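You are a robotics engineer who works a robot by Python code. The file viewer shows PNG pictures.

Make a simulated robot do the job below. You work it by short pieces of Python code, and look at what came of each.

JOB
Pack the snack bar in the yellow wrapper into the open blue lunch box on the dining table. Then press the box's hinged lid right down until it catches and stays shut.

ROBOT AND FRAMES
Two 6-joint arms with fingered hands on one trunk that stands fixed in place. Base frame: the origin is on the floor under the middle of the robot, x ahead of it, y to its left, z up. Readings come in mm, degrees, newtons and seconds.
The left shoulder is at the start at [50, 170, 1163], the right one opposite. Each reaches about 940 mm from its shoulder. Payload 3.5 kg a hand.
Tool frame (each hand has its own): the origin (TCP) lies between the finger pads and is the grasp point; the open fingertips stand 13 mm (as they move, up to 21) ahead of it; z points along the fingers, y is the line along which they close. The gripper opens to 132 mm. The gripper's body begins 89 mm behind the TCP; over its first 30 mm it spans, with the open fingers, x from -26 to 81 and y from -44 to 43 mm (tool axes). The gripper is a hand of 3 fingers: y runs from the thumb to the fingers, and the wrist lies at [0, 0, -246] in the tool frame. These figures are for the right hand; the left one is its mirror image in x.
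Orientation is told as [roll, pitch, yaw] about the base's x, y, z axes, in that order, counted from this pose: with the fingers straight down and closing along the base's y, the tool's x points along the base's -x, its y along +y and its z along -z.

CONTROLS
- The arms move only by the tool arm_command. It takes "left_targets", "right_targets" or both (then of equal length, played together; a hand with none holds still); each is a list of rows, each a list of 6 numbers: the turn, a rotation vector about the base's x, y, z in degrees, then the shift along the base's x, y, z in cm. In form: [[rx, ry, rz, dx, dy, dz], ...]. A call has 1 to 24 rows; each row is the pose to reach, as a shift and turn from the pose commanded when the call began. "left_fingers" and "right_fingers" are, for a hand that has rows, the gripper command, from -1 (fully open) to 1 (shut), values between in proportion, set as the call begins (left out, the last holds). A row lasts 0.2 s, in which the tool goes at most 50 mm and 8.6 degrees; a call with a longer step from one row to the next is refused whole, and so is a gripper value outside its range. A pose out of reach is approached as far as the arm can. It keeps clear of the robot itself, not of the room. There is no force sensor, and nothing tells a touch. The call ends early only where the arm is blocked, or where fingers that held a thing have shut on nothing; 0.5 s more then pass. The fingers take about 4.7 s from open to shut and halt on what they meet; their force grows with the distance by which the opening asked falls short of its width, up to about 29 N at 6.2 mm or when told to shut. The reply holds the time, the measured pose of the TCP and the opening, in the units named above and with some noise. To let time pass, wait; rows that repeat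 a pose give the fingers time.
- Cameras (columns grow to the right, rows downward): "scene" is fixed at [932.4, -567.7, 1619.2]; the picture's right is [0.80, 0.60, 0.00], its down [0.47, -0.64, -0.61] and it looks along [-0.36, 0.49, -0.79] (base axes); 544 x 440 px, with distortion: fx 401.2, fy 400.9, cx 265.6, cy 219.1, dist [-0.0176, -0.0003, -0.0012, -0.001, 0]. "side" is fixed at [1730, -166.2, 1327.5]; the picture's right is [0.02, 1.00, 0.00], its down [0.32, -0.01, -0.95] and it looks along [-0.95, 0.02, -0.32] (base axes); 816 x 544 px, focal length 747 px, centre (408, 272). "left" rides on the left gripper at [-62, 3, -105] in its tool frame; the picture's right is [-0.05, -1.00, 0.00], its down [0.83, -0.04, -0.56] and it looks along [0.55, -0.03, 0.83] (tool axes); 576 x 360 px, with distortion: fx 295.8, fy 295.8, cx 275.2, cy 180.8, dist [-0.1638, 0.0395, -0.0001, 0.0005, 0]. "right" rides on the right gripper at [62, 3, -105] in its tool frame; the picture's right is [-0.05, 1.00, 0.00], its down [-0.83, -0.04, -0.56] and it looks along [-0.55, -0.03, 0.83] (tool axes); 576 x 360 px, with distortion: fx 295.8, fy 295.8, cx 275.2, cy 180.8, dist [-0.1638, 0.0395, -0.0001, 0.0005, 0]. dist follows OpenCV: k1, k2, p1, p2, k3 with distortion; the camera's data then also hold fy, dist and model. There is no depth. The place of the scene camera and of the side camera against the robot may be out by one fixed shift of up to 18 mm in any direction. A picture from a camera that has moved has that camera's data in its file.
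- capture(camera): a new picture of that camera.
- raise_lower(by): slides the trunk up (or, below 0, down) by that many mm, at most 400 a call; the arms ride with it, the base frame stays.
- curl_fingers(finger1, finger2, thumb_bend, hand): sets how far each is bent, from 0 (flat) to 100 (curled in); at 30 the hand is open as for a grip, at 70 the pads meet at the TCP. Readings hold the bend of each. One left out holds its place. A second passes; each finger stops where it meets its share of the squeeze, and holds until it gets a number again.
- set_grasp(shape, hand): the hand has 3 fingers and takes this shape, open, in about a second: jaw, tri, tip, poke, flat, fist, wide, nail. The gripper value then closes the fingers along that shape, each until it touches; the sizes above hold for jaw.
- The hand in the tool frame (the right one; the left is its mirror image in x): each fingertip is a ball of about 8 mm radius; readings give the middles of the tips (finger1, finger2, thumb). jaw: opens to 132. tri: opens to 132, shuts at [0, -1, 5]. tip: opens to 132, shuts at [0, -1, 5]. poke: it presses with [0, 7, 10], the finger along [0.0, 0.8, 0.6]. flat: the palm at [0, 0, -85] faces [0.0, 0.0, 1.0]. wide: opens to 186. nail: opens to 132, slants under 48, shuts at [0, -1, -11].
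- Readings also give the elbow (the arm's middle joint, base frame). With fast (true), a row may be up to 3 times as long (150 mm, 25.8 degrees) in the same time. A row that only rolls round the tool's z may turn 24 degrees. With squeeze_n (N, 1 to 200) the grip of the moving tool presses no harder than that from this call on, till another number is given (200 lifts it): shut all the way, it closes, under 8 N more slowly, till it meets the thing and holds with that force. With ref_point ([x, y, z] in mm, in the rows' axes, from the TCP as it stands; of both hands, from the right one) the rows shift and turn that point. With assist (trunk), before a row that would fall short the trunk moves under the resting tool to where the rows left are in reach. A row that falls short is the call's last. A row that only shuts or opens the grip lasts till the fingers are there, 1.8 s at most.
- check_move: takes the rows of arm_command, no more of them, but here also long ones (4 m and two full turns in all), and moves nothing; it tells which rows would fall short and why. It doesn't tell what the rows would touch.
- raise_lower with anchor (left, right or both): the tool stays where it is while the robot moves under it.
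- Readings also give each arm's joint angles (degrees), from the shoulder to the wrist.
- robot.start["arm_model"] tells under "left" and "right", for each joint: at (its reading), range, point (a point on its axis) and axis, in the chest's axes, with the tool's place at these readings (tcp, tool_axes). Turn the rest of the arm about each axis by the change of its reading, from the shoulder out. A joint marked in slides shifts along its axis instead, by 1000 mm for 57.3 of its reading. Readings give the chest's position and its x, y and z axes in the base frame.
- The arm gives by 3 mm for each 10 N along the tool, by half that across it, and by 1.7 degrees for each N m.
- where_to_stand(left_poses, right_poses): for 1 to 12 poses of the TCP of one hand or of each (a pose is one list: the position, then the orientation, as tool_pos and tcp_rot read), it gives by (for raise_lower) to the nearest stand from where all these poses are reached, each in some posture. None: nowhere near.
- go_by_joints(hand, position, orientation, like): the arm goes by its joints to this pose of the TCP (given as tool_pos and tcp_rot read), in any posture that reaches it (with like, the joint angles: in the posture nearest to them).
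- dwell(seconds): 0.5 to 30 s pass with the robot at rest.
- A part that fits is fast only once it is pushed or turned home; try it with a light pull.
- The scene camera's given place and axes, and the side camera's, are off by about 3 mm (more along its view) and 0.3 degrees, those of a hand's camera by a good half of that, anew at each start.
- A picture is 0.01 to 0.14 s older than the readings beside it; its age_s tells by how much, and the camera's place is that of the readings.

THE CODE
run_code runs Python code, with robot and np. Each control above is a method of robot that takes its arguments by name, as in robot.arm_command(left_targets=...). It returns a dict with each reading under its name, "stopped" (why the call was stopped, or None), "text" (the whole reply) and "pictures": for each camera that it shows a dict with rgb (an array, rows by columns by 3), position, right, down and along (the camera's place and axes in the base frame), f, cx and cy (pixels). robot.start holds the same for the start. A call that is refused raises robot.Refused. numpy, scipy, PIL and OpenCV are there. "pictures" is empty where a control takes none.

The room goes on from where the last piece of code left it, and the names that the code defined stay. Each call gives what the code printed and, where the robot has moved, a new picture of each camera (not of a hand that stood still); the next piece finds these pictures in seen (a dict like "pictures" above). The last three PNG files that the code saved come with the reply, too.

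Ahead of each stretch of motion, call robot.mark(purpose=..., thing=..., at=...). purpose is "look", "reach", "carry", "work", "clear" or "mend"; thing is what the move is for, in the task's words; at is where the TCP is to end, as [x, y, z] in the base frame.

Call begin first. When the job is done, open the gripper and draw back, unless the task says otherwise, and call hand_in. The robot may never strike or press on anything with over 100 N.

Request:
begin()

```text
The code runs in /workdir/runs/start0.
clock: 0.0
left_tool_pos: [673.6, 174.2, 1146.1]
left_tcp_rot: [-0.1, 0.0, 0.1]
left_width: 132.0
left_shape: jaw
left_bend: [30.0, 30.0, 30.0]
left_fingertips: [[-12.4, 73.9, 5.6], [12.5, 74.0, 4.9], [-0.4, -74.6, 3.9]]
left_joint angles: [0.3, 110.2, 0.0, 14.0, 0.0, -110.2, 89.7]
left_elbow: [579.9, 170.0, 1359.8]
right_tool_pos: [531.4, -274.2, 1147.4]
right_tcp_rot: [-0.1, 0.0, 0.1]
right_width: 132.1
right_shape: jaw
right_bend: [30.0, 30.0, 30.0]
right_fingertips: [[12.2, 73.8, 4.8], [-11.8, 74.4, 5.1], [-0.3, -75.2, 4.1]]
right_joint angles: [12.2, 115.2, 0.0, 7.1, 0.0, -115.2, -102.2]
right_elbow: [443.3, -256.0, 1353.5]
trunk travel left (down, up): [-648.0, 62.0]
chest position: [0.1, -0.1, 1162.0]
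chest axes: [[1.0, 0.0, -0.0002], [0.0, 1.0, 0.0001], [0.0002, -0.0001, 1.0]]
at 0 s; pictures: scene, right, left, side
```

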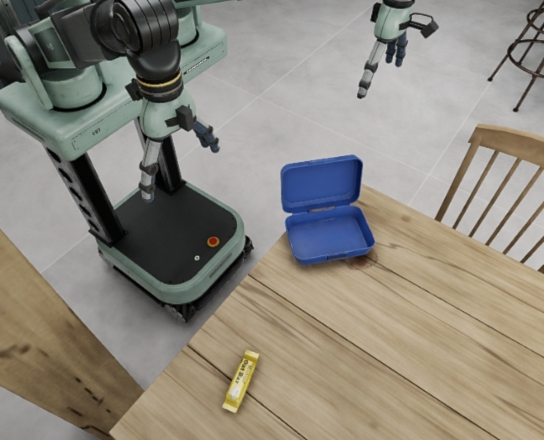

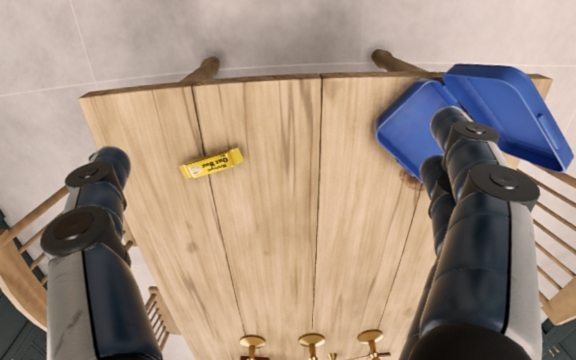

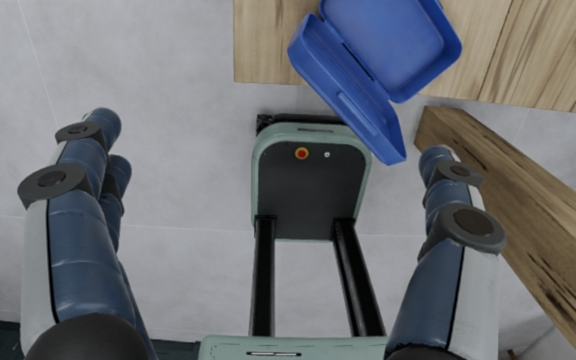

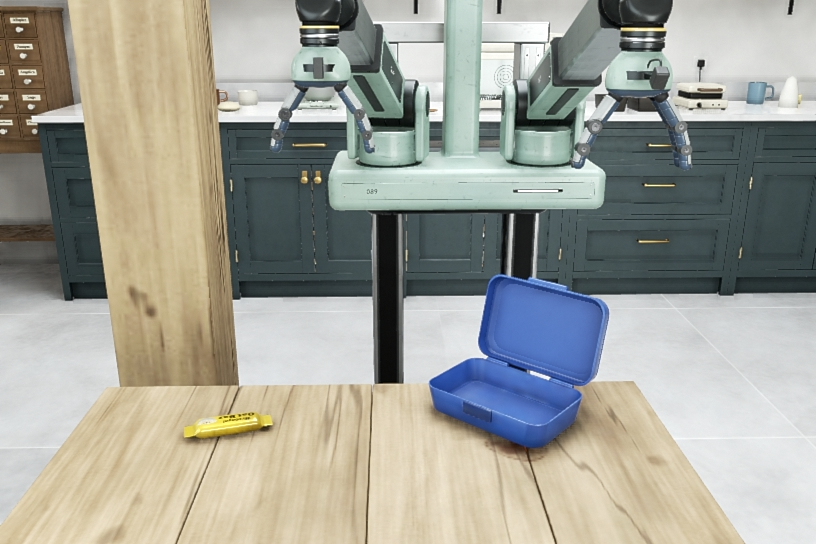

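```python
import cv2, json
from PIL import Image
S=robot.start
print(S.keys())
P0=S['pictures']
for k,v in P0.items():
    print(k,{a:(b if a!='rgb' else b.shape) for a,b in v.items()})
print(S['arm_model'])
def crop(p,x0,y0,x1,y1,s,name,grid=10):
    im=p['rgb'][y0:y1,x0:x1]
    im=cv2.resize(np.ascontiguousarray(im),None,fx=s,fy=s,interpolation=cv2.INTER_CUBIC)
    if grid:
        for x in range((x0//grid+1)*grid,x1,grid):
            X=int((x-x0+.5)*s); cv2.line(im,(X,0),(X,8),(255,0,0),1)
            if x%(2*grid)==0: cv2.putText(im,str(x),(X-12,20),0,0.4,(255,0,0),1)
        for y in range((y0//grid+1)*grid,y1,grid):
            Y=int((y-y0+.5)*s); cv2.line(im,(0,Y),(8,Y),(255,0,0),1)
            if y%(2*grid)==0: cv2.putText(im,str(y),(10,Y+4),0,0.4,(255,0,0),1)
    Image.fromarray(im).save(name)
crop(P0['side'],410,260,630,470,5,'a.png')
crop(P0['scene'],265,140,395,280,7,'b.png')
crop(P0['left'],270,0,480,180,5,'c.png')
```

```text
dict_keys(['stopped', 'text', 'clock', 'left_tool_pos', 'left_tcp_rot', 'left_width', 'left_shape', 'left_bend', 'left_fingertips', 'left_joint angles', 'left_elbow', 'right_tool_pos', 'right_tcp_rot', 'right_width', 'right_shape', 'right_bend', 'right_fingertips', 'right_joint angles', 'right_elbow', 'trunk travel left (down, up)', 'chest position', 'chest axes', 'pictures', 'arm_model'])
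scene {'position': array([ 932.4, -567.7, 1619.2]), 'right': array([0.8024, 0.5968, 0.    ]), 'down': array([ 0.4727, -0.6355, -0.6105]), 'along': array([-0.3644,  0.4898, -0.792 ]), 'f': 401.2, 'cx': 265.6, 'cy': 219.1, 'fy': 400.9, 'dist': array([-0.0176, -0.0003, -0.0012, -0.001 ,  0.    ]), 'model': 'radial', 'age_s': 0.042, 'rgb': (440, 544, 3)}
right {'position': array([ 469.9, -271.1, 1253.8]), 'right': array([5.220e-02, 9.986e-01, 2.000e-04]), 'down': array([ 0.8315, -0.0436,  0.5538]), 'along': array([ 0.5531, -0.0287, -0.8326]), 'f': 295.8, 'cx': 275.2, 'cy': 180.8, 'fy': 295.8, 'dist': array([-1.638e-01,  3.950e-02, -1.000e-04,  5.000e-04,  0.000e+00]), 'model': 'radial', 'age_s': 0.026, 'rgb': (360, 576, 3)}
left {'position': array([ 734.6,  175.7, 1250.5]), 'right': array([ 5.140e-02, -9.987e-01, -6.000e-04]), 'down': array([-0.8298, -0.043 ,  0.5563]), 'along': array([-0.5556, -0.0282, -0.8309]), 'f': 295.8, 'cx': 275.2, 'cy': 180.8, 'fy': 295.8, 'dist': array([-1.638e-01,  3.950e-02, -1.000e-04,  5.000e-04,  0.000e+00]), 'model': 'radial', 'age_s': 0.034, 'rgb': (360, 576, 3)}
side {'position': array([1730. , -166.2, 1327.5]), 'right': array([0.0248, 0.9997, 0.    ]), 'down': array([ 0.3171, -0.0079, -0.9484]), 'along': array([-0.9481,  0.0235, -0.3172]), 'f': 747.3, 'cx': 408.0, 'cy': 272.0, 'age_s': 0.051, 'rgb': (544, 816, 3)}
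{'left': {'at': [0.34, 110.22, 0.01, 14.03, 0.0, -110.22, 89.66], 'range': [[-107.0, 107.0], [38.0, 138.0], [0.0, 0.0], [0.0, 16.0], [-164.0, 164.0], [-115.0, 115.0], [-172.0, 172.0]], 'point': [[49.7, 170.1, -129.3], [49.7, 170.1, 0.7], [331.2, 171.8, 104.5], [579.7, 173.3, 196.1], [579.7, 173.3, 196.1], [673.5, 173.9, 230.6], [673.5, 173.9, 165.6]], 'axis': [[-0.0002, 0.0001, 1.0], [0.006, -1.0, 0.0001], [0.0, 0.0, 0.0], [0.9383, 0.0056, 0.3459], [-0.9383, -0.0056, -0.3459], [0.006, -1.0, 0.0001], [-0.0003, 0.0001, 1.0]], 'slides': [False, False, False, True, False, False, False], 'tcp': [673.6, 173.9, -15.7], 'tool_axes': [[-1.0, 0.0, -0.0003], [0.0, 1.0, -0.0001], [0.0003, -0.0001, -1.0]]}, 'right': {'at': [12.21, 115.17, 0.0, 7.14, 0.0, -115.17, -102.21], 'range': [[-107.0, 107.0], [38.0, 138.0], [0.0, 0.0], [0.0, 16.0], [-164.0, 164.0], [-115.0, 115.0], [-172.0, 172.0]], 'point': [[49.7, -169.9, -129.3], [49.7, -169.9, 0.7], [315.1, -227.3, 128.4], [443.0, -254.9, 190.0], [443.0, -254.9, 190.0], [531.4, -274.1, 232.5], [531.5, -274.1, 167.5]], 'axis': [[0.0002, -0.0001, -1.0], [-0.2114, -0.9774, 0.0001], [0.0, 0.0, 0.0], [0.8845, -0.1913, 0.4256], [0.8845, -0.1913, 0.4256], [-0.2115, -0.9774, 0.0001], [0.0003, -0.0002, -1.0]], 'slides': [False, False, False, True, False, False, False], 'tcp': [531.5, -274.1, -13.8], 'tool_axes': [[-1.0, 0.0, -0.0003], [0.0, 1.0, -0.0002], [0.0003, -0.0002, -1.0]]}}
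at 0 s; pictures: a.png, b.png, c.png
```

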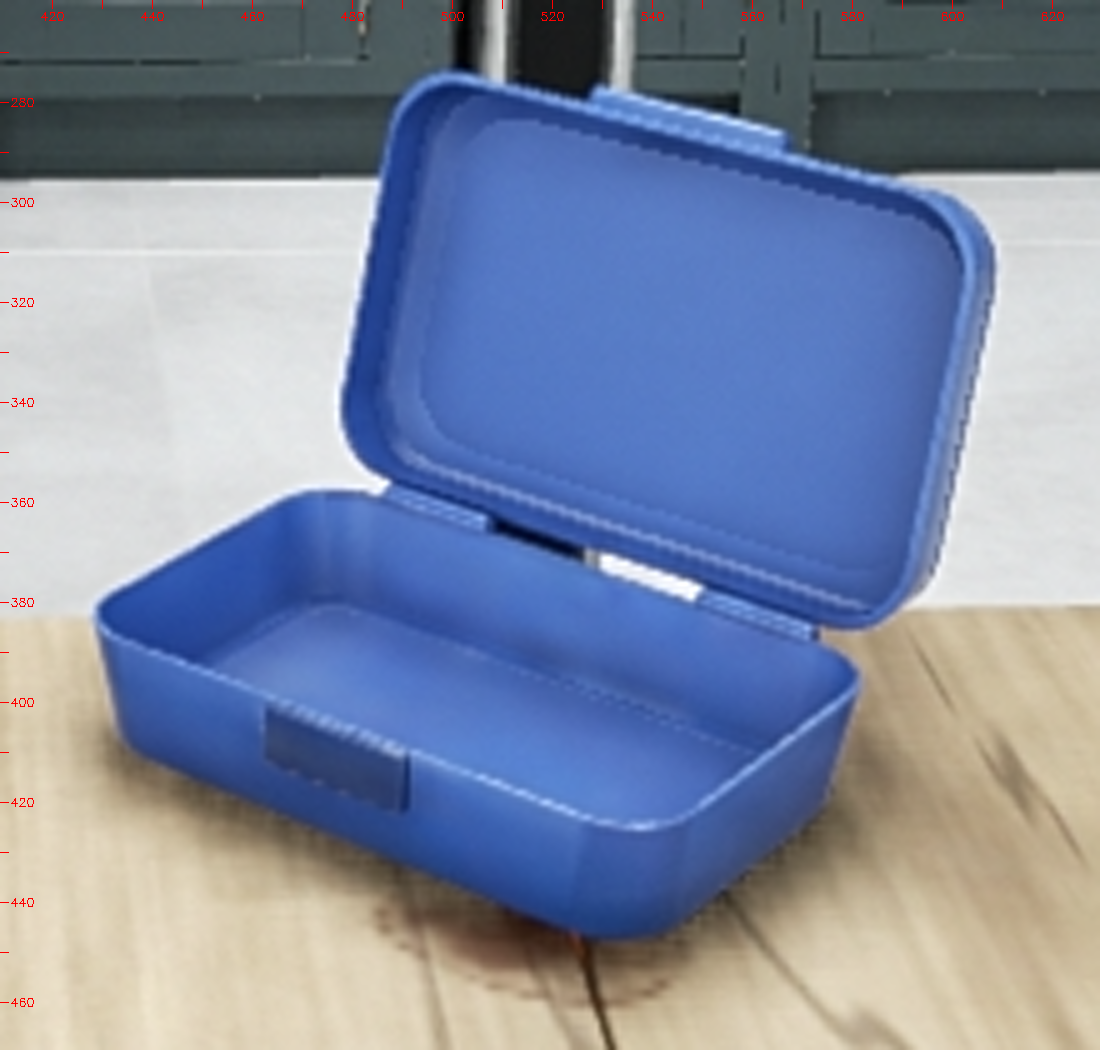

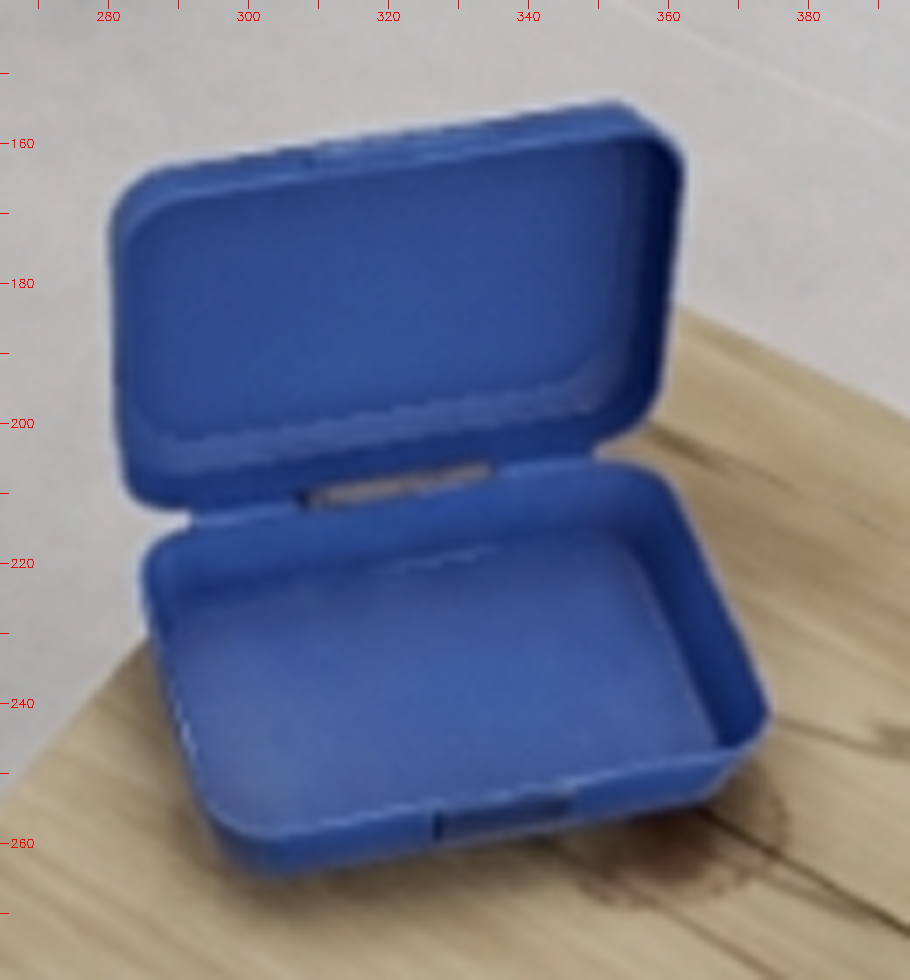

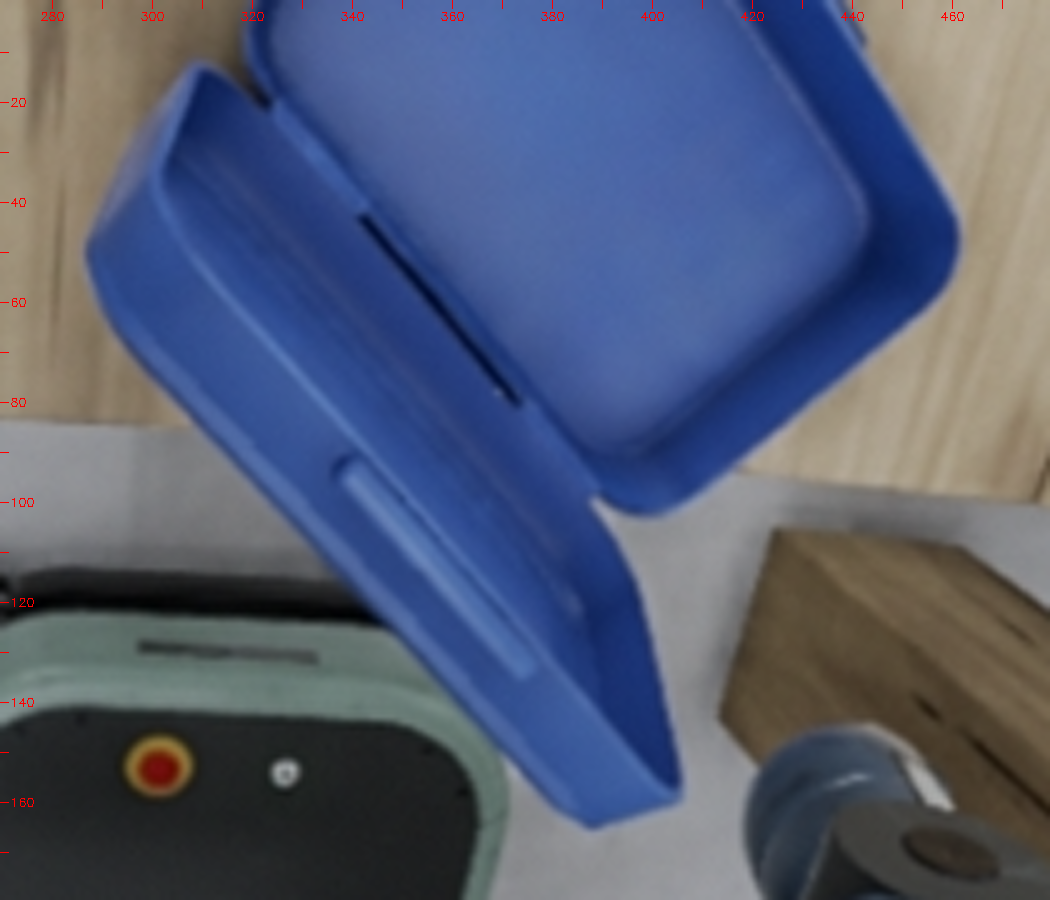

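```python
crop(P0['right'],360,50,576,200,5,'a.png')
def crop_arr(p,x0,y0,x1,y1,s,grid=10):
    crop(p,x0,y0,x1,y1,s,'/tmp/t.jpg',grid)
    return np.array(Image.open('/tmp/t.jpg'))
A=crop_arr(P0['side'],170,395,290,455,8)
B=crop_arr(P0['right'],150,135,270,195,8)
Image.fromarray(np.vstack([A,B])).save('b.png')
crop(P0['scene'],200,335,290,425,10,'c.png')
```

```text
at 0 s; pictures: a.png, b.png, c.png
```

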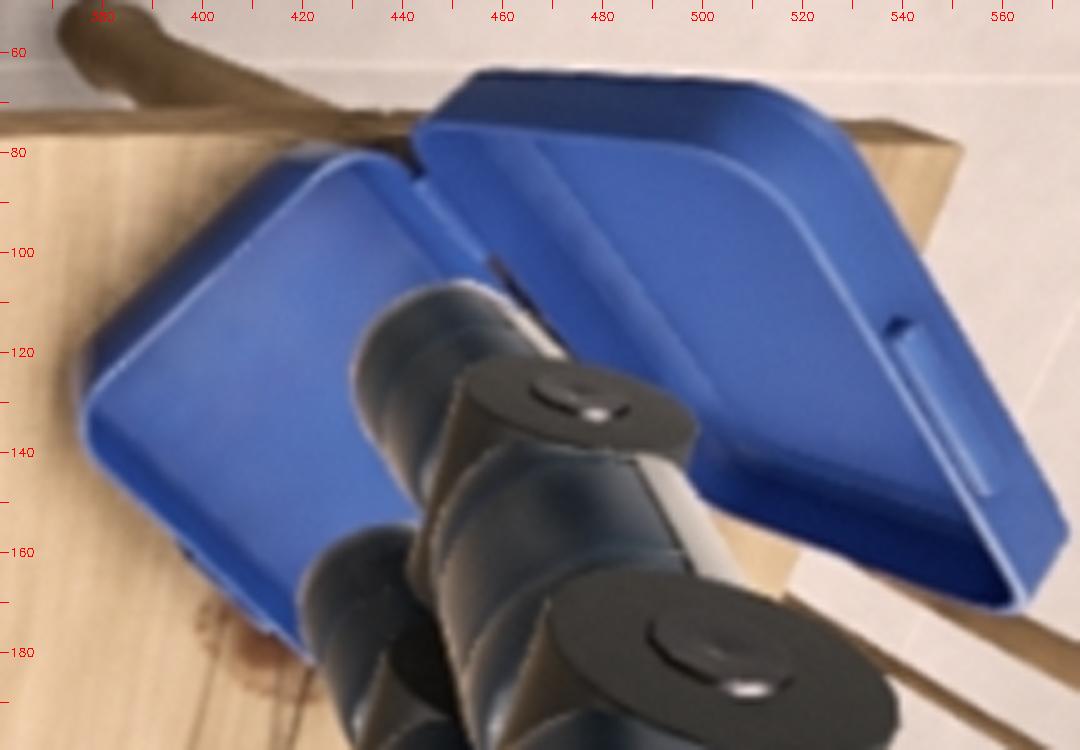

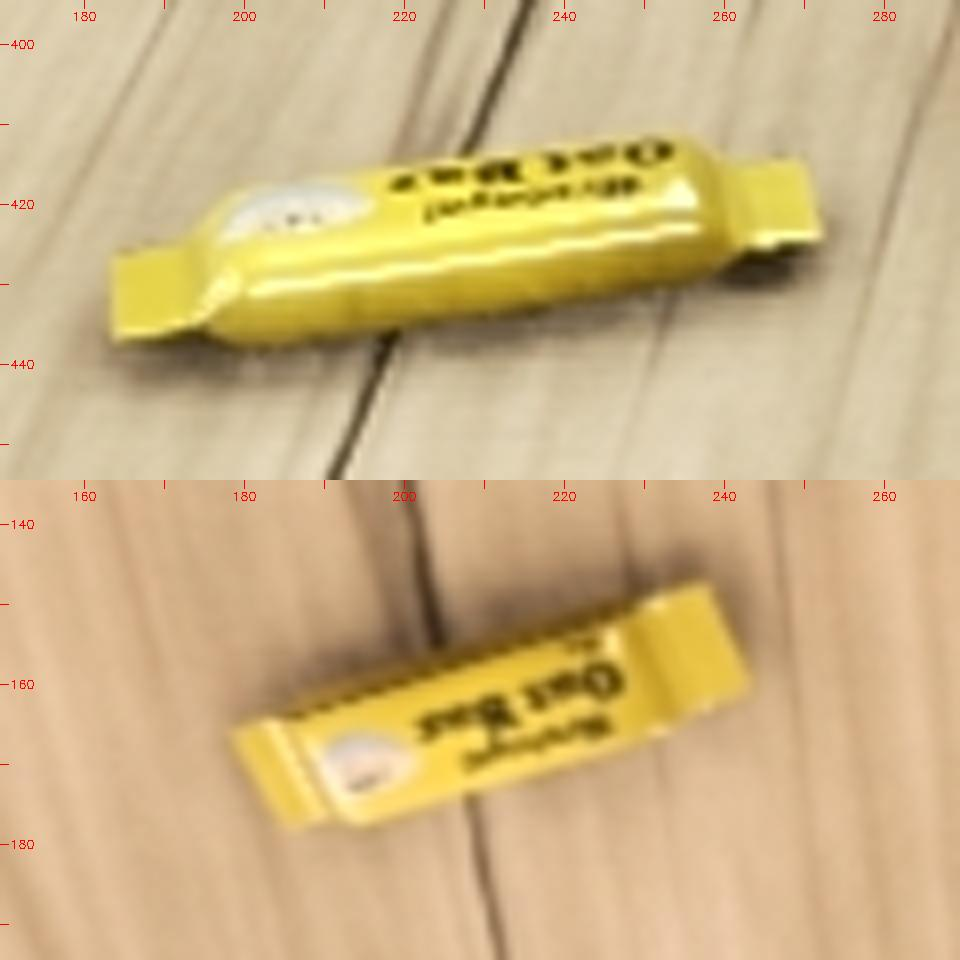

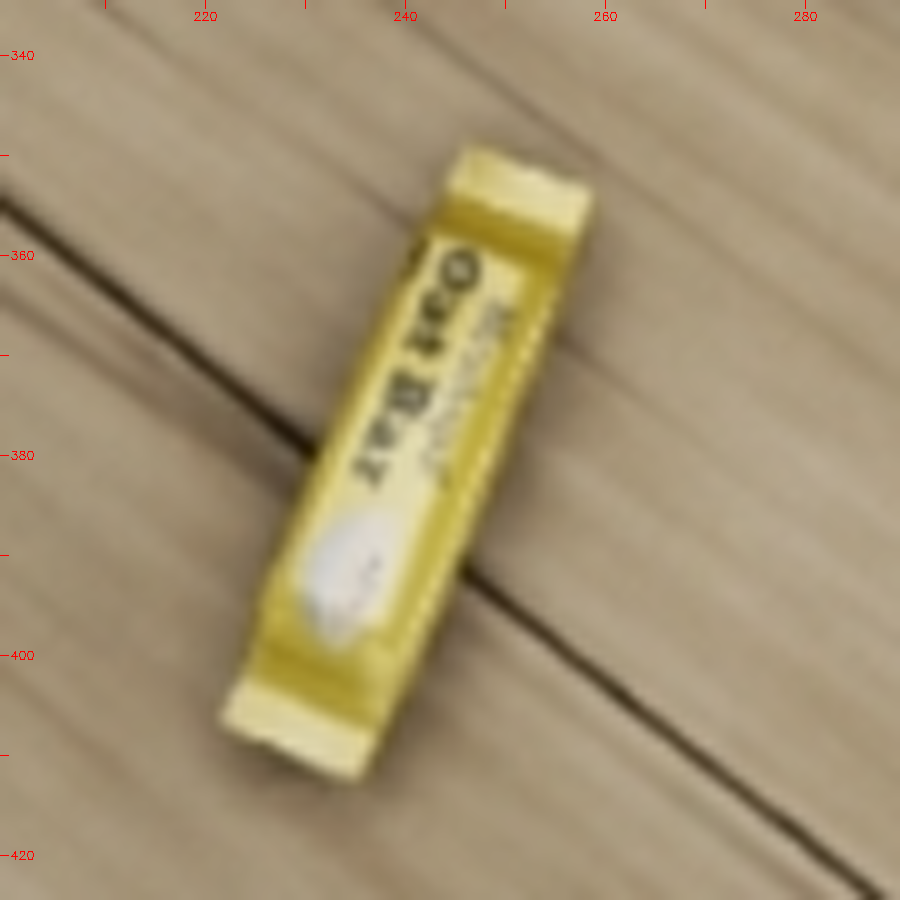

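```python
from scipy.optimize import least_squares
from scipy.spatial.transform import Rotation as Rot
np.set_printoptions(precision=1,suppress=True)
def Kd(p):
    K=np.array([[p['f'],0,p['cx']],[0,p.get('fy',p['f']),p['cy']],[0,0,1.]])
    return K,np.array(p.get('dist',np.zeros(5)),float)
def Rc(p): return np.array([p['right'],p['down'],p['along']],float)
def ray(p,uv):
    K,d=Kd(p)
    n=cv2.undistortPointsIter(np.array([[uv]],float),K,d,None,None,(3,100,1e-9))[0,0]
    v=Rc(p).T@np.array([n[0],n[1],1]); return np.array(p['position'],float),v/np.linalg.norm(v)
def proj(p,X):
    X=np.atleast_2d(np.array(X,float)); K,d=Kd(p)
    c=(X-p['position'])@Rc(p).T
    x=c[:,0]/c[:,2]; y=c[:,1]/c[:,2]; r2=x*x+y*y
    s=1+d[0]*r2+d[1]*r2**2+d[4]*r2**3
    xd=x*s+2*d[2]*x*y+d[3]*(r2+2*x*x); yd=y*s+d[2]*(r2+2*y*y)+2*d[3]*x*y
    return np.c_[K[0,0]*xd+K[0,2],K[1,1]*yd+K[1,2]]
def tri(obs):
    A=np.zeros((3,3));b=np.zeros(3)
    for p,uv in obs:
        o,v=ray(p,uv);M=np.eye(3)-np.outer(v,v);A+=M;b+=M@o
    X=np.linalg.solve(A,b)
    return X,[proj(p,X)[0]-uv for p,uv in obs]
def onz(p,uv,z):
    o,v=ray(p,uv);return o+v*(z-o[2])/v[2]
feat={
'barA':{'scene':(246.2,348.5),'right':(237.8,147),'side':(269.8,414.3)},
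'barB':{'scene':(259,353.3),'right':(243.3,160.5),'side':(272,424)},
'barC':{'scene':(235.2,412.6),'right':(185.3,178.3),'side':(183.5,436.8)},
'barD':{'scene':(221.3,406.3),'right':(178,165.7),'side':(183,426.3)},
'hinge1':{'scene':(291.5,213.5),'side':(486,357.5),'left':(388,98.5),'right':(442.5,85)},
'hinge2':{'scene':(307.5,211),'side':(508,364.5),'left':(373.3,80.8),'right':(457.5,101)},
'hinge3':{'scene':(335.3,206.7),'side':(549.3,378),'left':(341.5,42.3)},
'hinge4':{'scene':(349.3,204.3),'side':(573,386),'left':(323.3,20.8)},
'tab1':{'side':(529,277.5),'left':(375,134.5),'right':(541,115.5)},
'tab2':{'side':(566,286.5),'left':(339,94),'right':(557,148)},
'tabcornerL':{'side':(634,381),'left':(234,82),'right':(552,78.5)},
'tabcornerR':{'side':(107,387.5),'scene':(109.5,431),'right':(79,98)},
'catch1':{'side':(462.5,401),'scene':(326.5,255.5)},
'catch2':{'side':(490.5,410.5),'scene':(346.5,252.3)},
}
for k,o in feat.items():
    X,r=tri([(P0[c],uv) for c,uv in o.items()]); print(k,X,list(o),r)
```

```text
barA [ 716.7 -350.6  763.8] ['scene', 'right', 'side'] [array([-0.8,  1.4]), array([1.5, 0.1]), array([ 0.3, -0.9])]
barB [ 745.7 -343.   764.1] ['scene', 'right', 'side'] [array([-0.8,  1.7]), array([ 1.7, -0. ]), array([ 0.3, -1.2])]
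barC [ 779.3 -464.5  764.5] ['scene', 'right', 'side'] [array([-0.9,  1.8]), array([ 1.6, -0.1]), array([ 0.4, -1.3])]
barD [ 749.7 -472.5  764.6] ['scene', 'right', 'side'] [array([-1.2,  1.9]), array([1.8, 0. ]), array([ 0.6, -1.3])]
hinge1 [600.5  -8.8 800.9] ['scene', 'side', 'left', 'right'] [array([-0. ,  0.8]), array([-0.2, -1.2]), array([-1., -0.]), array([0. , 0.1])]
hinge2 [627.9  23.  801.5] ['scene', 'side', 'left', 'right'] [array([-0.5,  0.4]), array([-0.6, -1.6]), array([-2., -1.]), array([-0.7,  0.5])]
hinge3 [679.6  79.6 801.2] ['scene', 'side', 'left'] [array([-0.1,  0.5]), array([-0.8, -1. ]), array([-1.3, -0.6])]
hinge4 [706.  109.8 800.4] ['scene', 'side', 'left'] [array([0.2, 0.6]), array([-1.4, -1.1]), array([-1.8, -0.1])]
tab1 [598.1  55.1 939.9] ['side', 'left', 'right'] [array([-0.9, -1.2]), array([-2.3, -0.3]), array([-1.7,  0.6])]
tab2 [644.1 104.3 940.1] ['side', 'left', 'right'] [array([-1., -1.]), array([-1.5, -1.4]), array([-0.4, -0.4])]
tabcornerL [599.1 241.7 752.9] ['side', 'left', 'right'] [array([-1.5, -0.7]), array([-1.9, -0.5]), array([-0.9,  0. ])]
tabcornerR [ 601.1 -636.6  753.5] ['side', 'scene', 'right'] [array([ 1., -1.]), array([-2.1,  1.8]), array([2.3, 0.5])]
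catch1 [738.4 -59.6 793.4] ['side', 'scene'] [array([ 0.6, -0.4]), array([-0.2,  0.4])]
catch2 [773.1 -23.1 795.6] ['side', 'scene'] [array([ 0.1, -0.1]), array([-0.1,  0.1])]
at 0 s; pictures: none, as the robot has not moved
```

```python
cams=['scene','side','left','right']
names=list(feat)
def adj(p,d):
    q=dict(p); R=Rot.from_rotvec(np.radians(d[3:6]))
    q['position']=np.array(p['position'])+d[:3]
    for a in('right','down','along'): q[a]=R.apply(p[a])
    return q
X0=np.array([tri([(P0[c],uv) for c,uv in feat[k].items()])[0] for k in names])
def unpack(x):
    D={c:x[6*i:6*i+6].copy() for i,c in enumerate(cams)}
    return D,x[24:27],x[27:].reshape(-1,3)
def res(x):
    D,sh,X=unpack(x); r=[]
    for c in cams:
        s=(3,.3) if c in('scene','side') else (1.7,.2)
        r+=list(D[c][:3]/s[0])+list(D[c][3:]/s[1])
    r+=list(sh/9)
    Q={c:adj(P0[c],D[c]+(np.r_[sh,0,0,0] if c in('scene','side') else 0)) for c in cams}
    for k,Xk in zip(names,X):
        for c,uv in feat[k].items(): r+=list((proj(Q[c],Xk)[0]-uv)/0.5)
    return np.array(r)
sol=least_squares(res,np.r_[np.zeros(27),X0.ravel()])
D,sh,X=unpack(sol.x)
for c in('scene','side'): D[c][:3]+=sh
np.set_printoptions(precision=2,suppress=True)
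print(D,sh,sol.cost)
F=dict(zip(names,X))
for k in F: print(k,F[k])
Q0={c:adj(P0[c],D[c]) for c in cams}
H=np.mean([F['hinge%d'%i] for i in(1,2,3,4)],0)
u=F['hinge4']-F['hinge1'];u[2]=0;u/=np.linalg.norm(u); n=np.array([u[1],-u[0],0]); ez=np.array([0,0,1.])
print(H,u,n,np.degrees(np.arctan2(u[1],u[0])))
def loc(X): d=np.array(X)-H; return np.array([d@u,d@n,d[2]])
for k in('tab1','tab2','catch1','catch2'): print(k,loc(F[k]))
def rrect(L,W,r,N=8):
    pts=[]
    for cx,cy,a0 in((L/2-r,W/2-r,0),(-L/2+r,W/2-r,90),(-L/2+r,-W/2+r,180),(L/2-r,-W/2+r,270)):
        for a in np.radians(np.linspace(a0,a0+90,N)): pts.append((cx+r*np.cos(a),cy+r*np.sin(a)))
    pts=np.array(pts+[pts[0]]); out=[]
    for a,b in zip(pts[:-1],pts[1:]):
        m=max(1,int(np.linalg.norm(b-a)/8))
        for t in np.arange(m)/m: out.append(a+(b-a)*t)
    return np.array(out)
def ring(L,W,r,c,h,ang=0):
    q=rrect(L,W,r); a=np.radians(ang)
    e1=n*np.cos(a)+ez*np.sin(a); e2=-n*np.sin(a)+ez*np.cos(a)
    return H+q[:,:1]*u+(q[:,1:]+c)*e1+h*e2
def overlay(p,box,s,rings,name):
    x0,y0,x1,y1=box
    im=cv2.resize(np.ascontiguousarray(p['rgb'][y0:y1,x0:x1]),None,fx=s,fy=s,interpolation=cv2.INTER_CUBIC)
    cols=[(255,0,0),(0,255,0),(255,255,0),(255,0,255),(0,255,255)]
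    for i,R in enumerate(rings):
        for uv in (proj(p,R)-[x0,y0]+.5)*s:
            if np.all(np.abs(uv)<1e4): cv2.circle(im,(int(uv[0]),int(uv[1])),2,cols[i%5],-1)
    Image.fromarray(im).save(name)
rings=[ring(196,132,22,70,-1),ring(186,122,18,70,-48),ring(200,136,24,70,0,103),ring(196,132,24,70,24,103)]
overlay(Q0['side'],(410,260,630,470),5,rings,'a.png')
overlay(Q0['scene'],(265,140,395,280),7,rings,'b.png')
overlay(Q0['left'],(270,0,480,180),5,rings,'c.png')
```

```text
{'scene': array([-3.18, -6.33,  5.78, -0.02, -0.15, -0.13]), 'side': array([-6.08, -4.54,  2.32, -0.09, -0.02, -0.16]), 'left': array([-0.2 ,  0.51,  1.04,  0.03,  0.06, -0.12]), 'right': array([ 0.35, -0.33, -1.17, -0.06, -0.02,  0.14])} [-4.39 -5.15  3.84] 11.997652058942803
barA [ 715.13 -352.92  767.07]
barB [ 744.01 -345.4   767.2 ]
barC [ 777.66 -466.57  767.83]
barD [ 748.13 -474.58  767.89]
hinge1 [599.14 -10.55 801.86]
hinge2 [626.12  21.26 802.59]
hinge3 [677.95  78.09 802.44]
hinge4 [705.05 108.19 802.17]
tab1 [596.54  53.66 941.04]
tab2 [642.4  102.92 940.83]
tabcornerL [597.75 240.15 754.27]
tabcornerR [ 600.16 -638.23  757.29]
catch1 [737.88 -63.66 797.08]
catch2 [772.71 -27.06 799.72]
[652.07  49.25 802.27] [0.67 0.75 0.  ] [ 0.75 -0.67  0.  ] 48.268999153599815
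tab1 [-33.67 -44.37 138.78]
tab2 [ 33.62 -42.94 138.57]
catch1 [-27.14 139.2   -5.18]
catch2 [ 23.36 140.83  -2.54]
at 0 s; pictures: a.png, b.png, c.png
```

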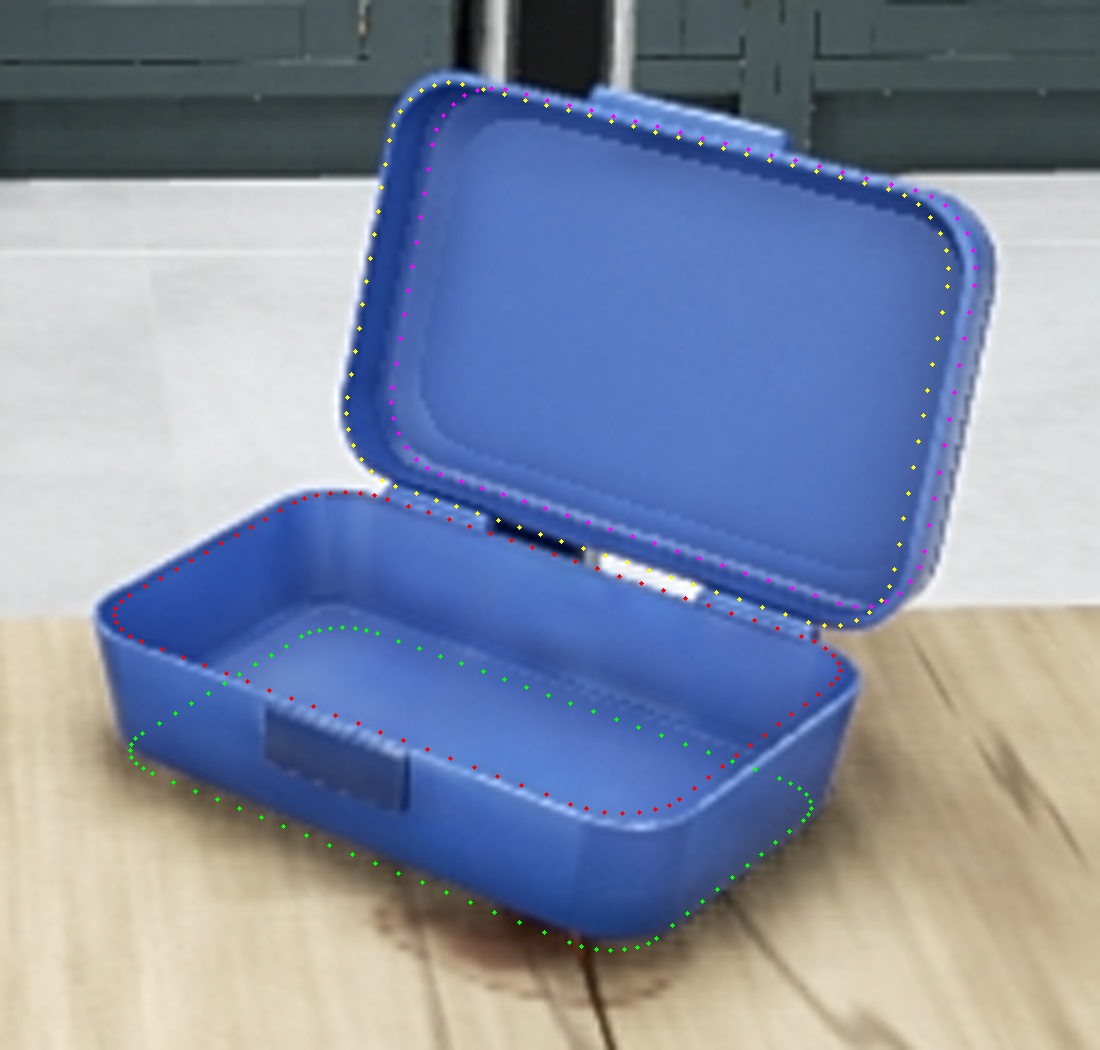

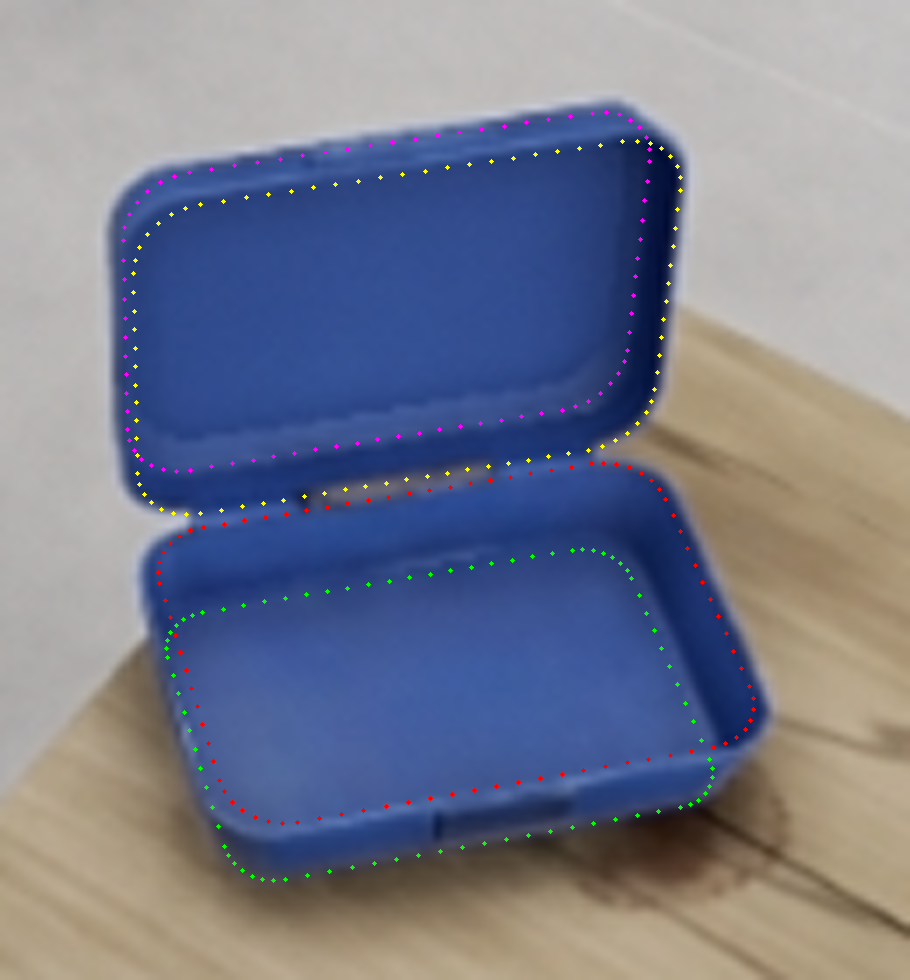

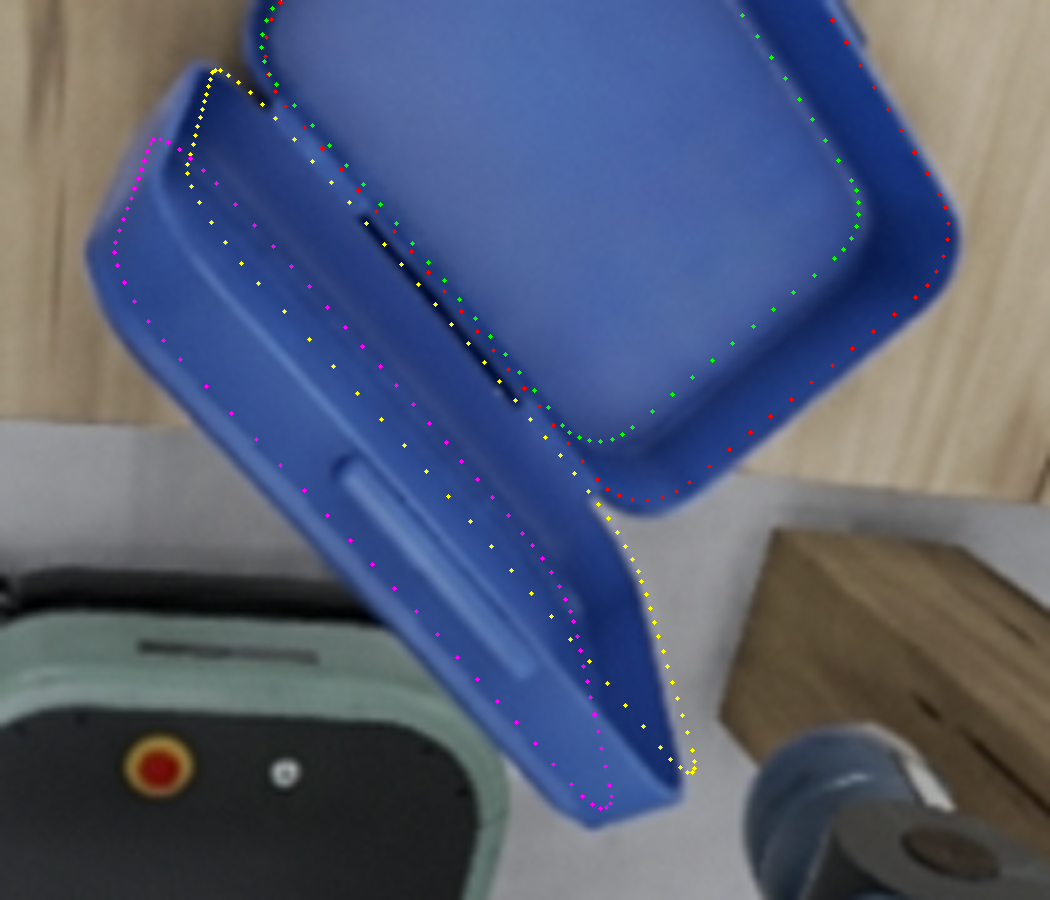

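```python
rings=[ring(206,138,24,71,-2),ring(192,124,18,71,-46),ring(206,138,24,71,0,106),ring(204,136,24,71,22,106),ring(186,118,18,71,28,106)]
overlay(Q0['side'],(410,260,630,470),5,rings,'a.png')
overlay(Q0['right'],(360,50,576,200),5,rings,'b.png')
overlay(Q0['left'],(270,0,480,180),5,rings,'c.png')
# post
for uv in[(424.5,105.5),(413.5,143),(461,109)]: print('post base',onz(Q0['left'],uv,0))
# table seam at edge
print(tri([(Q0['side'],(239.5,386)),(Q0['scene'],(188,344.5)),(Q0['right'],(192,86))]))
print(tri([(Q0['side'],(372,384)),(Q0['scene'],(247.5,274)),(Q0['right'],(322.5,77.5))]))
bar=np.mean([F['bar'+k] for k in 'ABCD'],0); bd=(F['barA']+F['barB']-F['barC']-F['barD'])/2
print(bar,bd,np.linalg.norm(bd),np.degrees(np.arctan2(bd[1],bd[0])))
print('top O',tri([(Q0['side'],(250,413.6)),(Q0['scene'],(245,362)),(Q0['right'],(225,159.7))]))
```

```text
post base [ 341.97 -522.5     0.  ]
post base [ 150.21 -524.58    0.  ]
post base [ 343.09 -712.12    0.  ]
(array([ 601.38, -420.08,  756.01]), [array([0.17, 0.7 ]), array([-1.06, -0.45]), array([0.39, 1.06])])
(array([ 598.23, -200.18,  755.33]), [array([0.36, 0.32]), array([-0.17, -0.4 ]), array([-0.65,  0.35])])
[ 746.24 -409.87  767.5 ] [-33.33 121.42  -0.73] 125.91086878592024 105.34927422028878
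top O (array([ 733.85, -378.82,  778.75]), [array([-0.08,  0.27]), array([ 0.28, -0.42]), array([-0.51, -0.04])])
at 0 s; pictures: a.png, b.png, c.png
```

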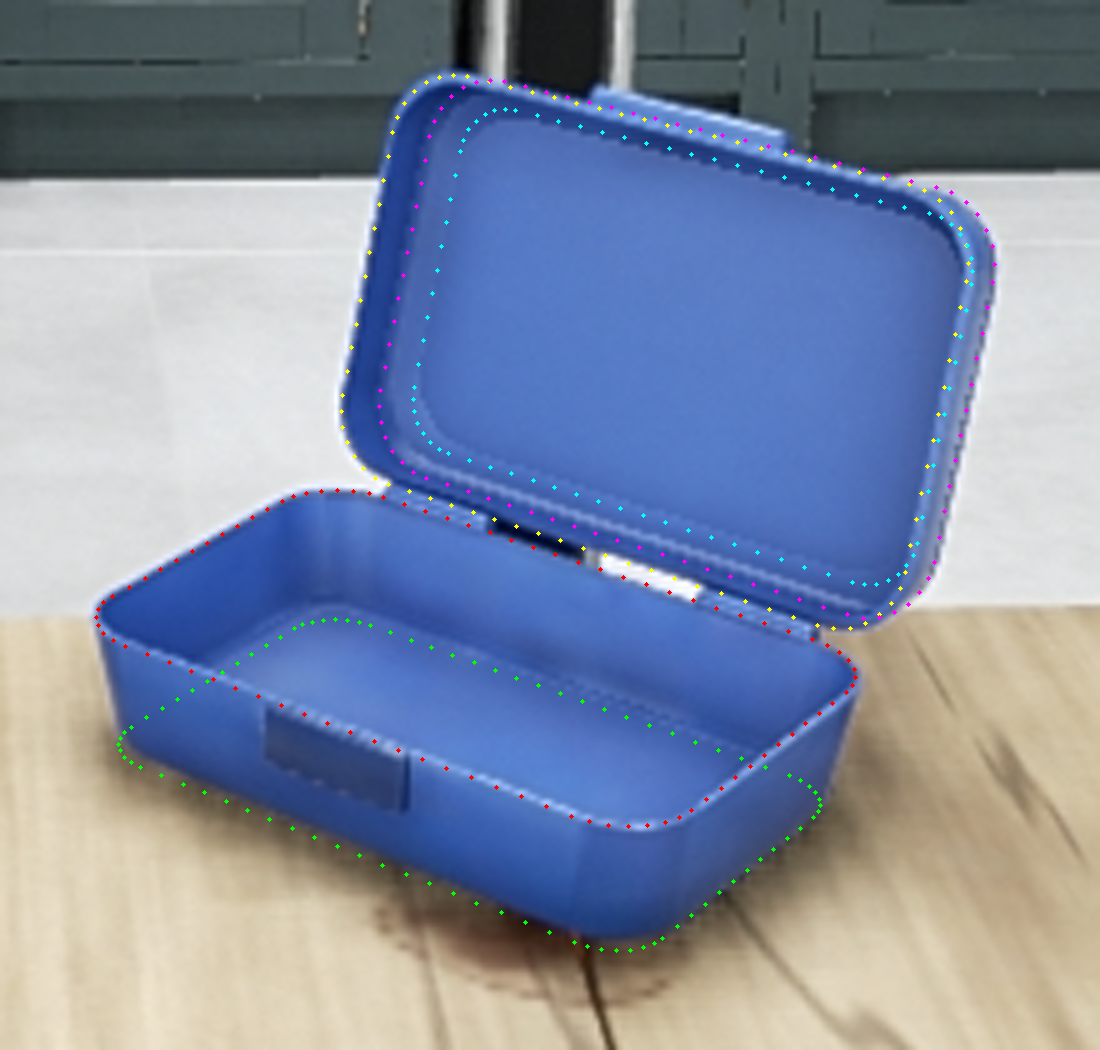

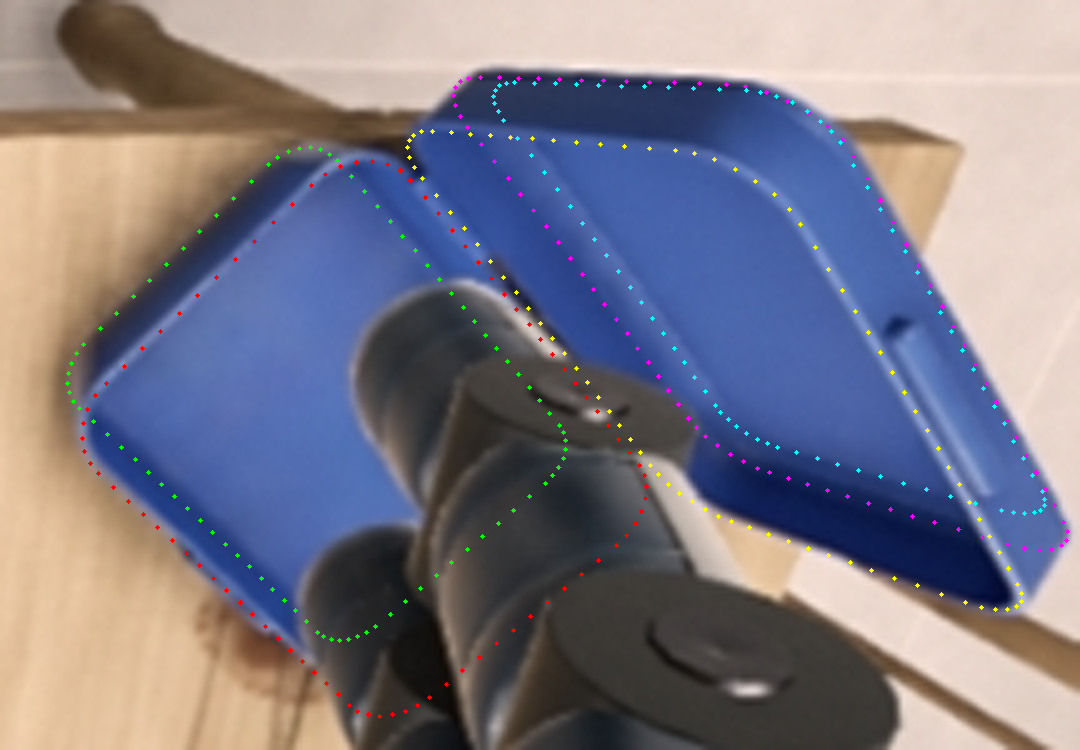

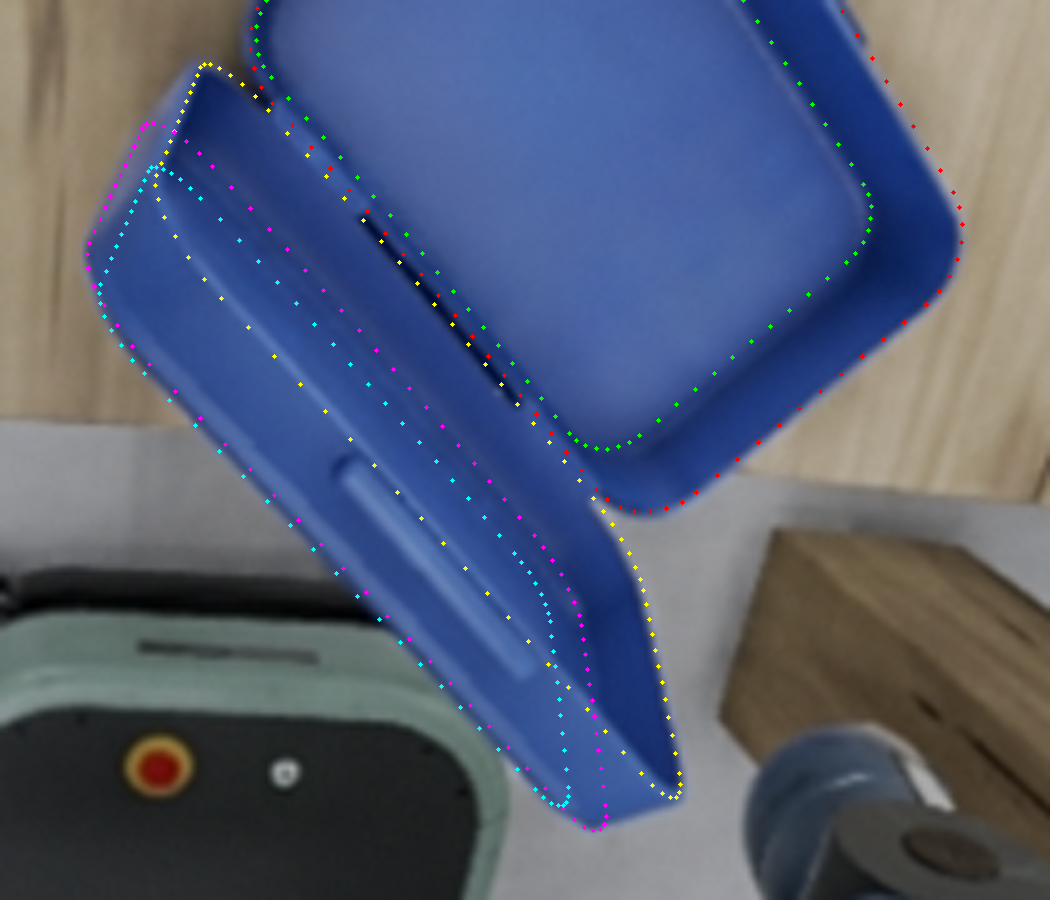

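```python
R0=np.diag([-1.,1,-1])
def Rtool(rpy): return Rot.from_euler('xyz',rpy,degrees=True)*Rot.from_matrix(R0)
def rpy(R): return (R*Rot.from_matrix(R0).inv()).as_euler('xyz',degrees=True)
def wrist(p,R): return np.array(p)+R.apply([0,0,-246])
def row(p0,Ra,p1,Rb): return list(np.degrees((Rb*Ra.inv()).as_rotvec()))+list((np.array(p1)-p0)/10)
cur={'right':(np.array(S['right_tool_pos']),Rtool([0,0,0])),'left':(np.array(S['left_tool_pos']),Rtool([0,0,0]))}
boxc=H+71*n
for a,b in[(0,0),(5,10),(4,14),(4,18),(10,8)]:
    Rg=Rtool([a,-b,-74.7]); pg=np.array([746,-410,779.])
    w=wrist(pg,Rg)
    print(a,b,w,np.linalg.norm(w-[50,-170,1163]),np.linalg.norm((w-[50,-170,0])[:2]))
    print(robot.check_move(right_targets=[row(*cur['right'],pg,Rg)])['text'])
    pp=boxc-10*u;pp[2]=783
    print(robot.where_to_stand(right_poses=[list(pg)+[a,-b,-74.7],list(pp)+[a,-b,-131.7]])['text'])
crop(P0['scene'],0,0,272,220,4,'a.png')
crop(P0['side'],250,0,720,200,2,'b.png')
```

```text
0 0 [ 746. -410. 1025.] 749.0393848123075 736.2173592085425
right hand would fall short: row 1 (row 1: joint 3 at its end (1 is at the shoulder); short by 76.0 mm and 12.0 degrees; no clear posture reaches the last pose from here; it does with the tool turned by [-15.0, -26.0, 0.0] degrees about the base axes; with assist the robot looks for a place from which the rows are in reach)
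right fingertips at the last pose, as now bent (base frame): [[815.0, -379.0, 775.0], [821.0, -402.0, 775.0], [674.0, -430.0, 776.0]]
by: None
5 10 [ 714.09 -374.61 1020.34] 709.3894831459928 694.8969696605878
right hand would fall short: row 1 (row 1: joint 3 at its end (1 is at the shoulder); short by 21.0 mm and 3.0 degrees; the last pose is in reach with the trunk moved by -100.0 mm; with assist the robot looks for a place from which the rows are in reach)
right fingertips at the last pose, as now bent (base frame): [[815.0, -379.0, 779.0], [821.0, -402.0, 783.0], [675.0, -431.0, 769.0]]
by: None
4 14 [ 713.78 -357.26 1017.11] 704.9530001500322 689.6921205350569
right hand would fall short: row 1 (row 1: joint 3 at its end (1 is at the shoulder); short by 14.0 mm and 2.0 degrees; the last pose is in reach with the trunk moved by -50.0 mm; with assist the robot looks for a place from which the rows are in reach)
right fingertips at the last pose, as now bent (base frame): [[815.0, -379.0, 777.0], [821.0, -402.0, 783.0], [675.0, -432.0, 771.0]]
by: None
4 18 [ 709.44 -341.38 1012.39] 697.7920012721972 681.3444807573171
every row is in reach
right fingertips at the last pose, as now bent (base frame): [[815.0, -379.0, 776.0], [821.0, -401.0, 784.0], [675.0, -432.0, 771.0]]
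by: None
10 8 [ 695.9  -388.75 1018.91] 696.9946784548811 681.9371081437054
every row is in reach
right fingertips at the last pose, as now bent (base frame): [[814.0, -378.0, 786.0], [820.0, -401.0, 789.0], [676.0, -432.0, 763.0]]
by: None
at 0 s; pictures: scene, side, a.png, b.png
```

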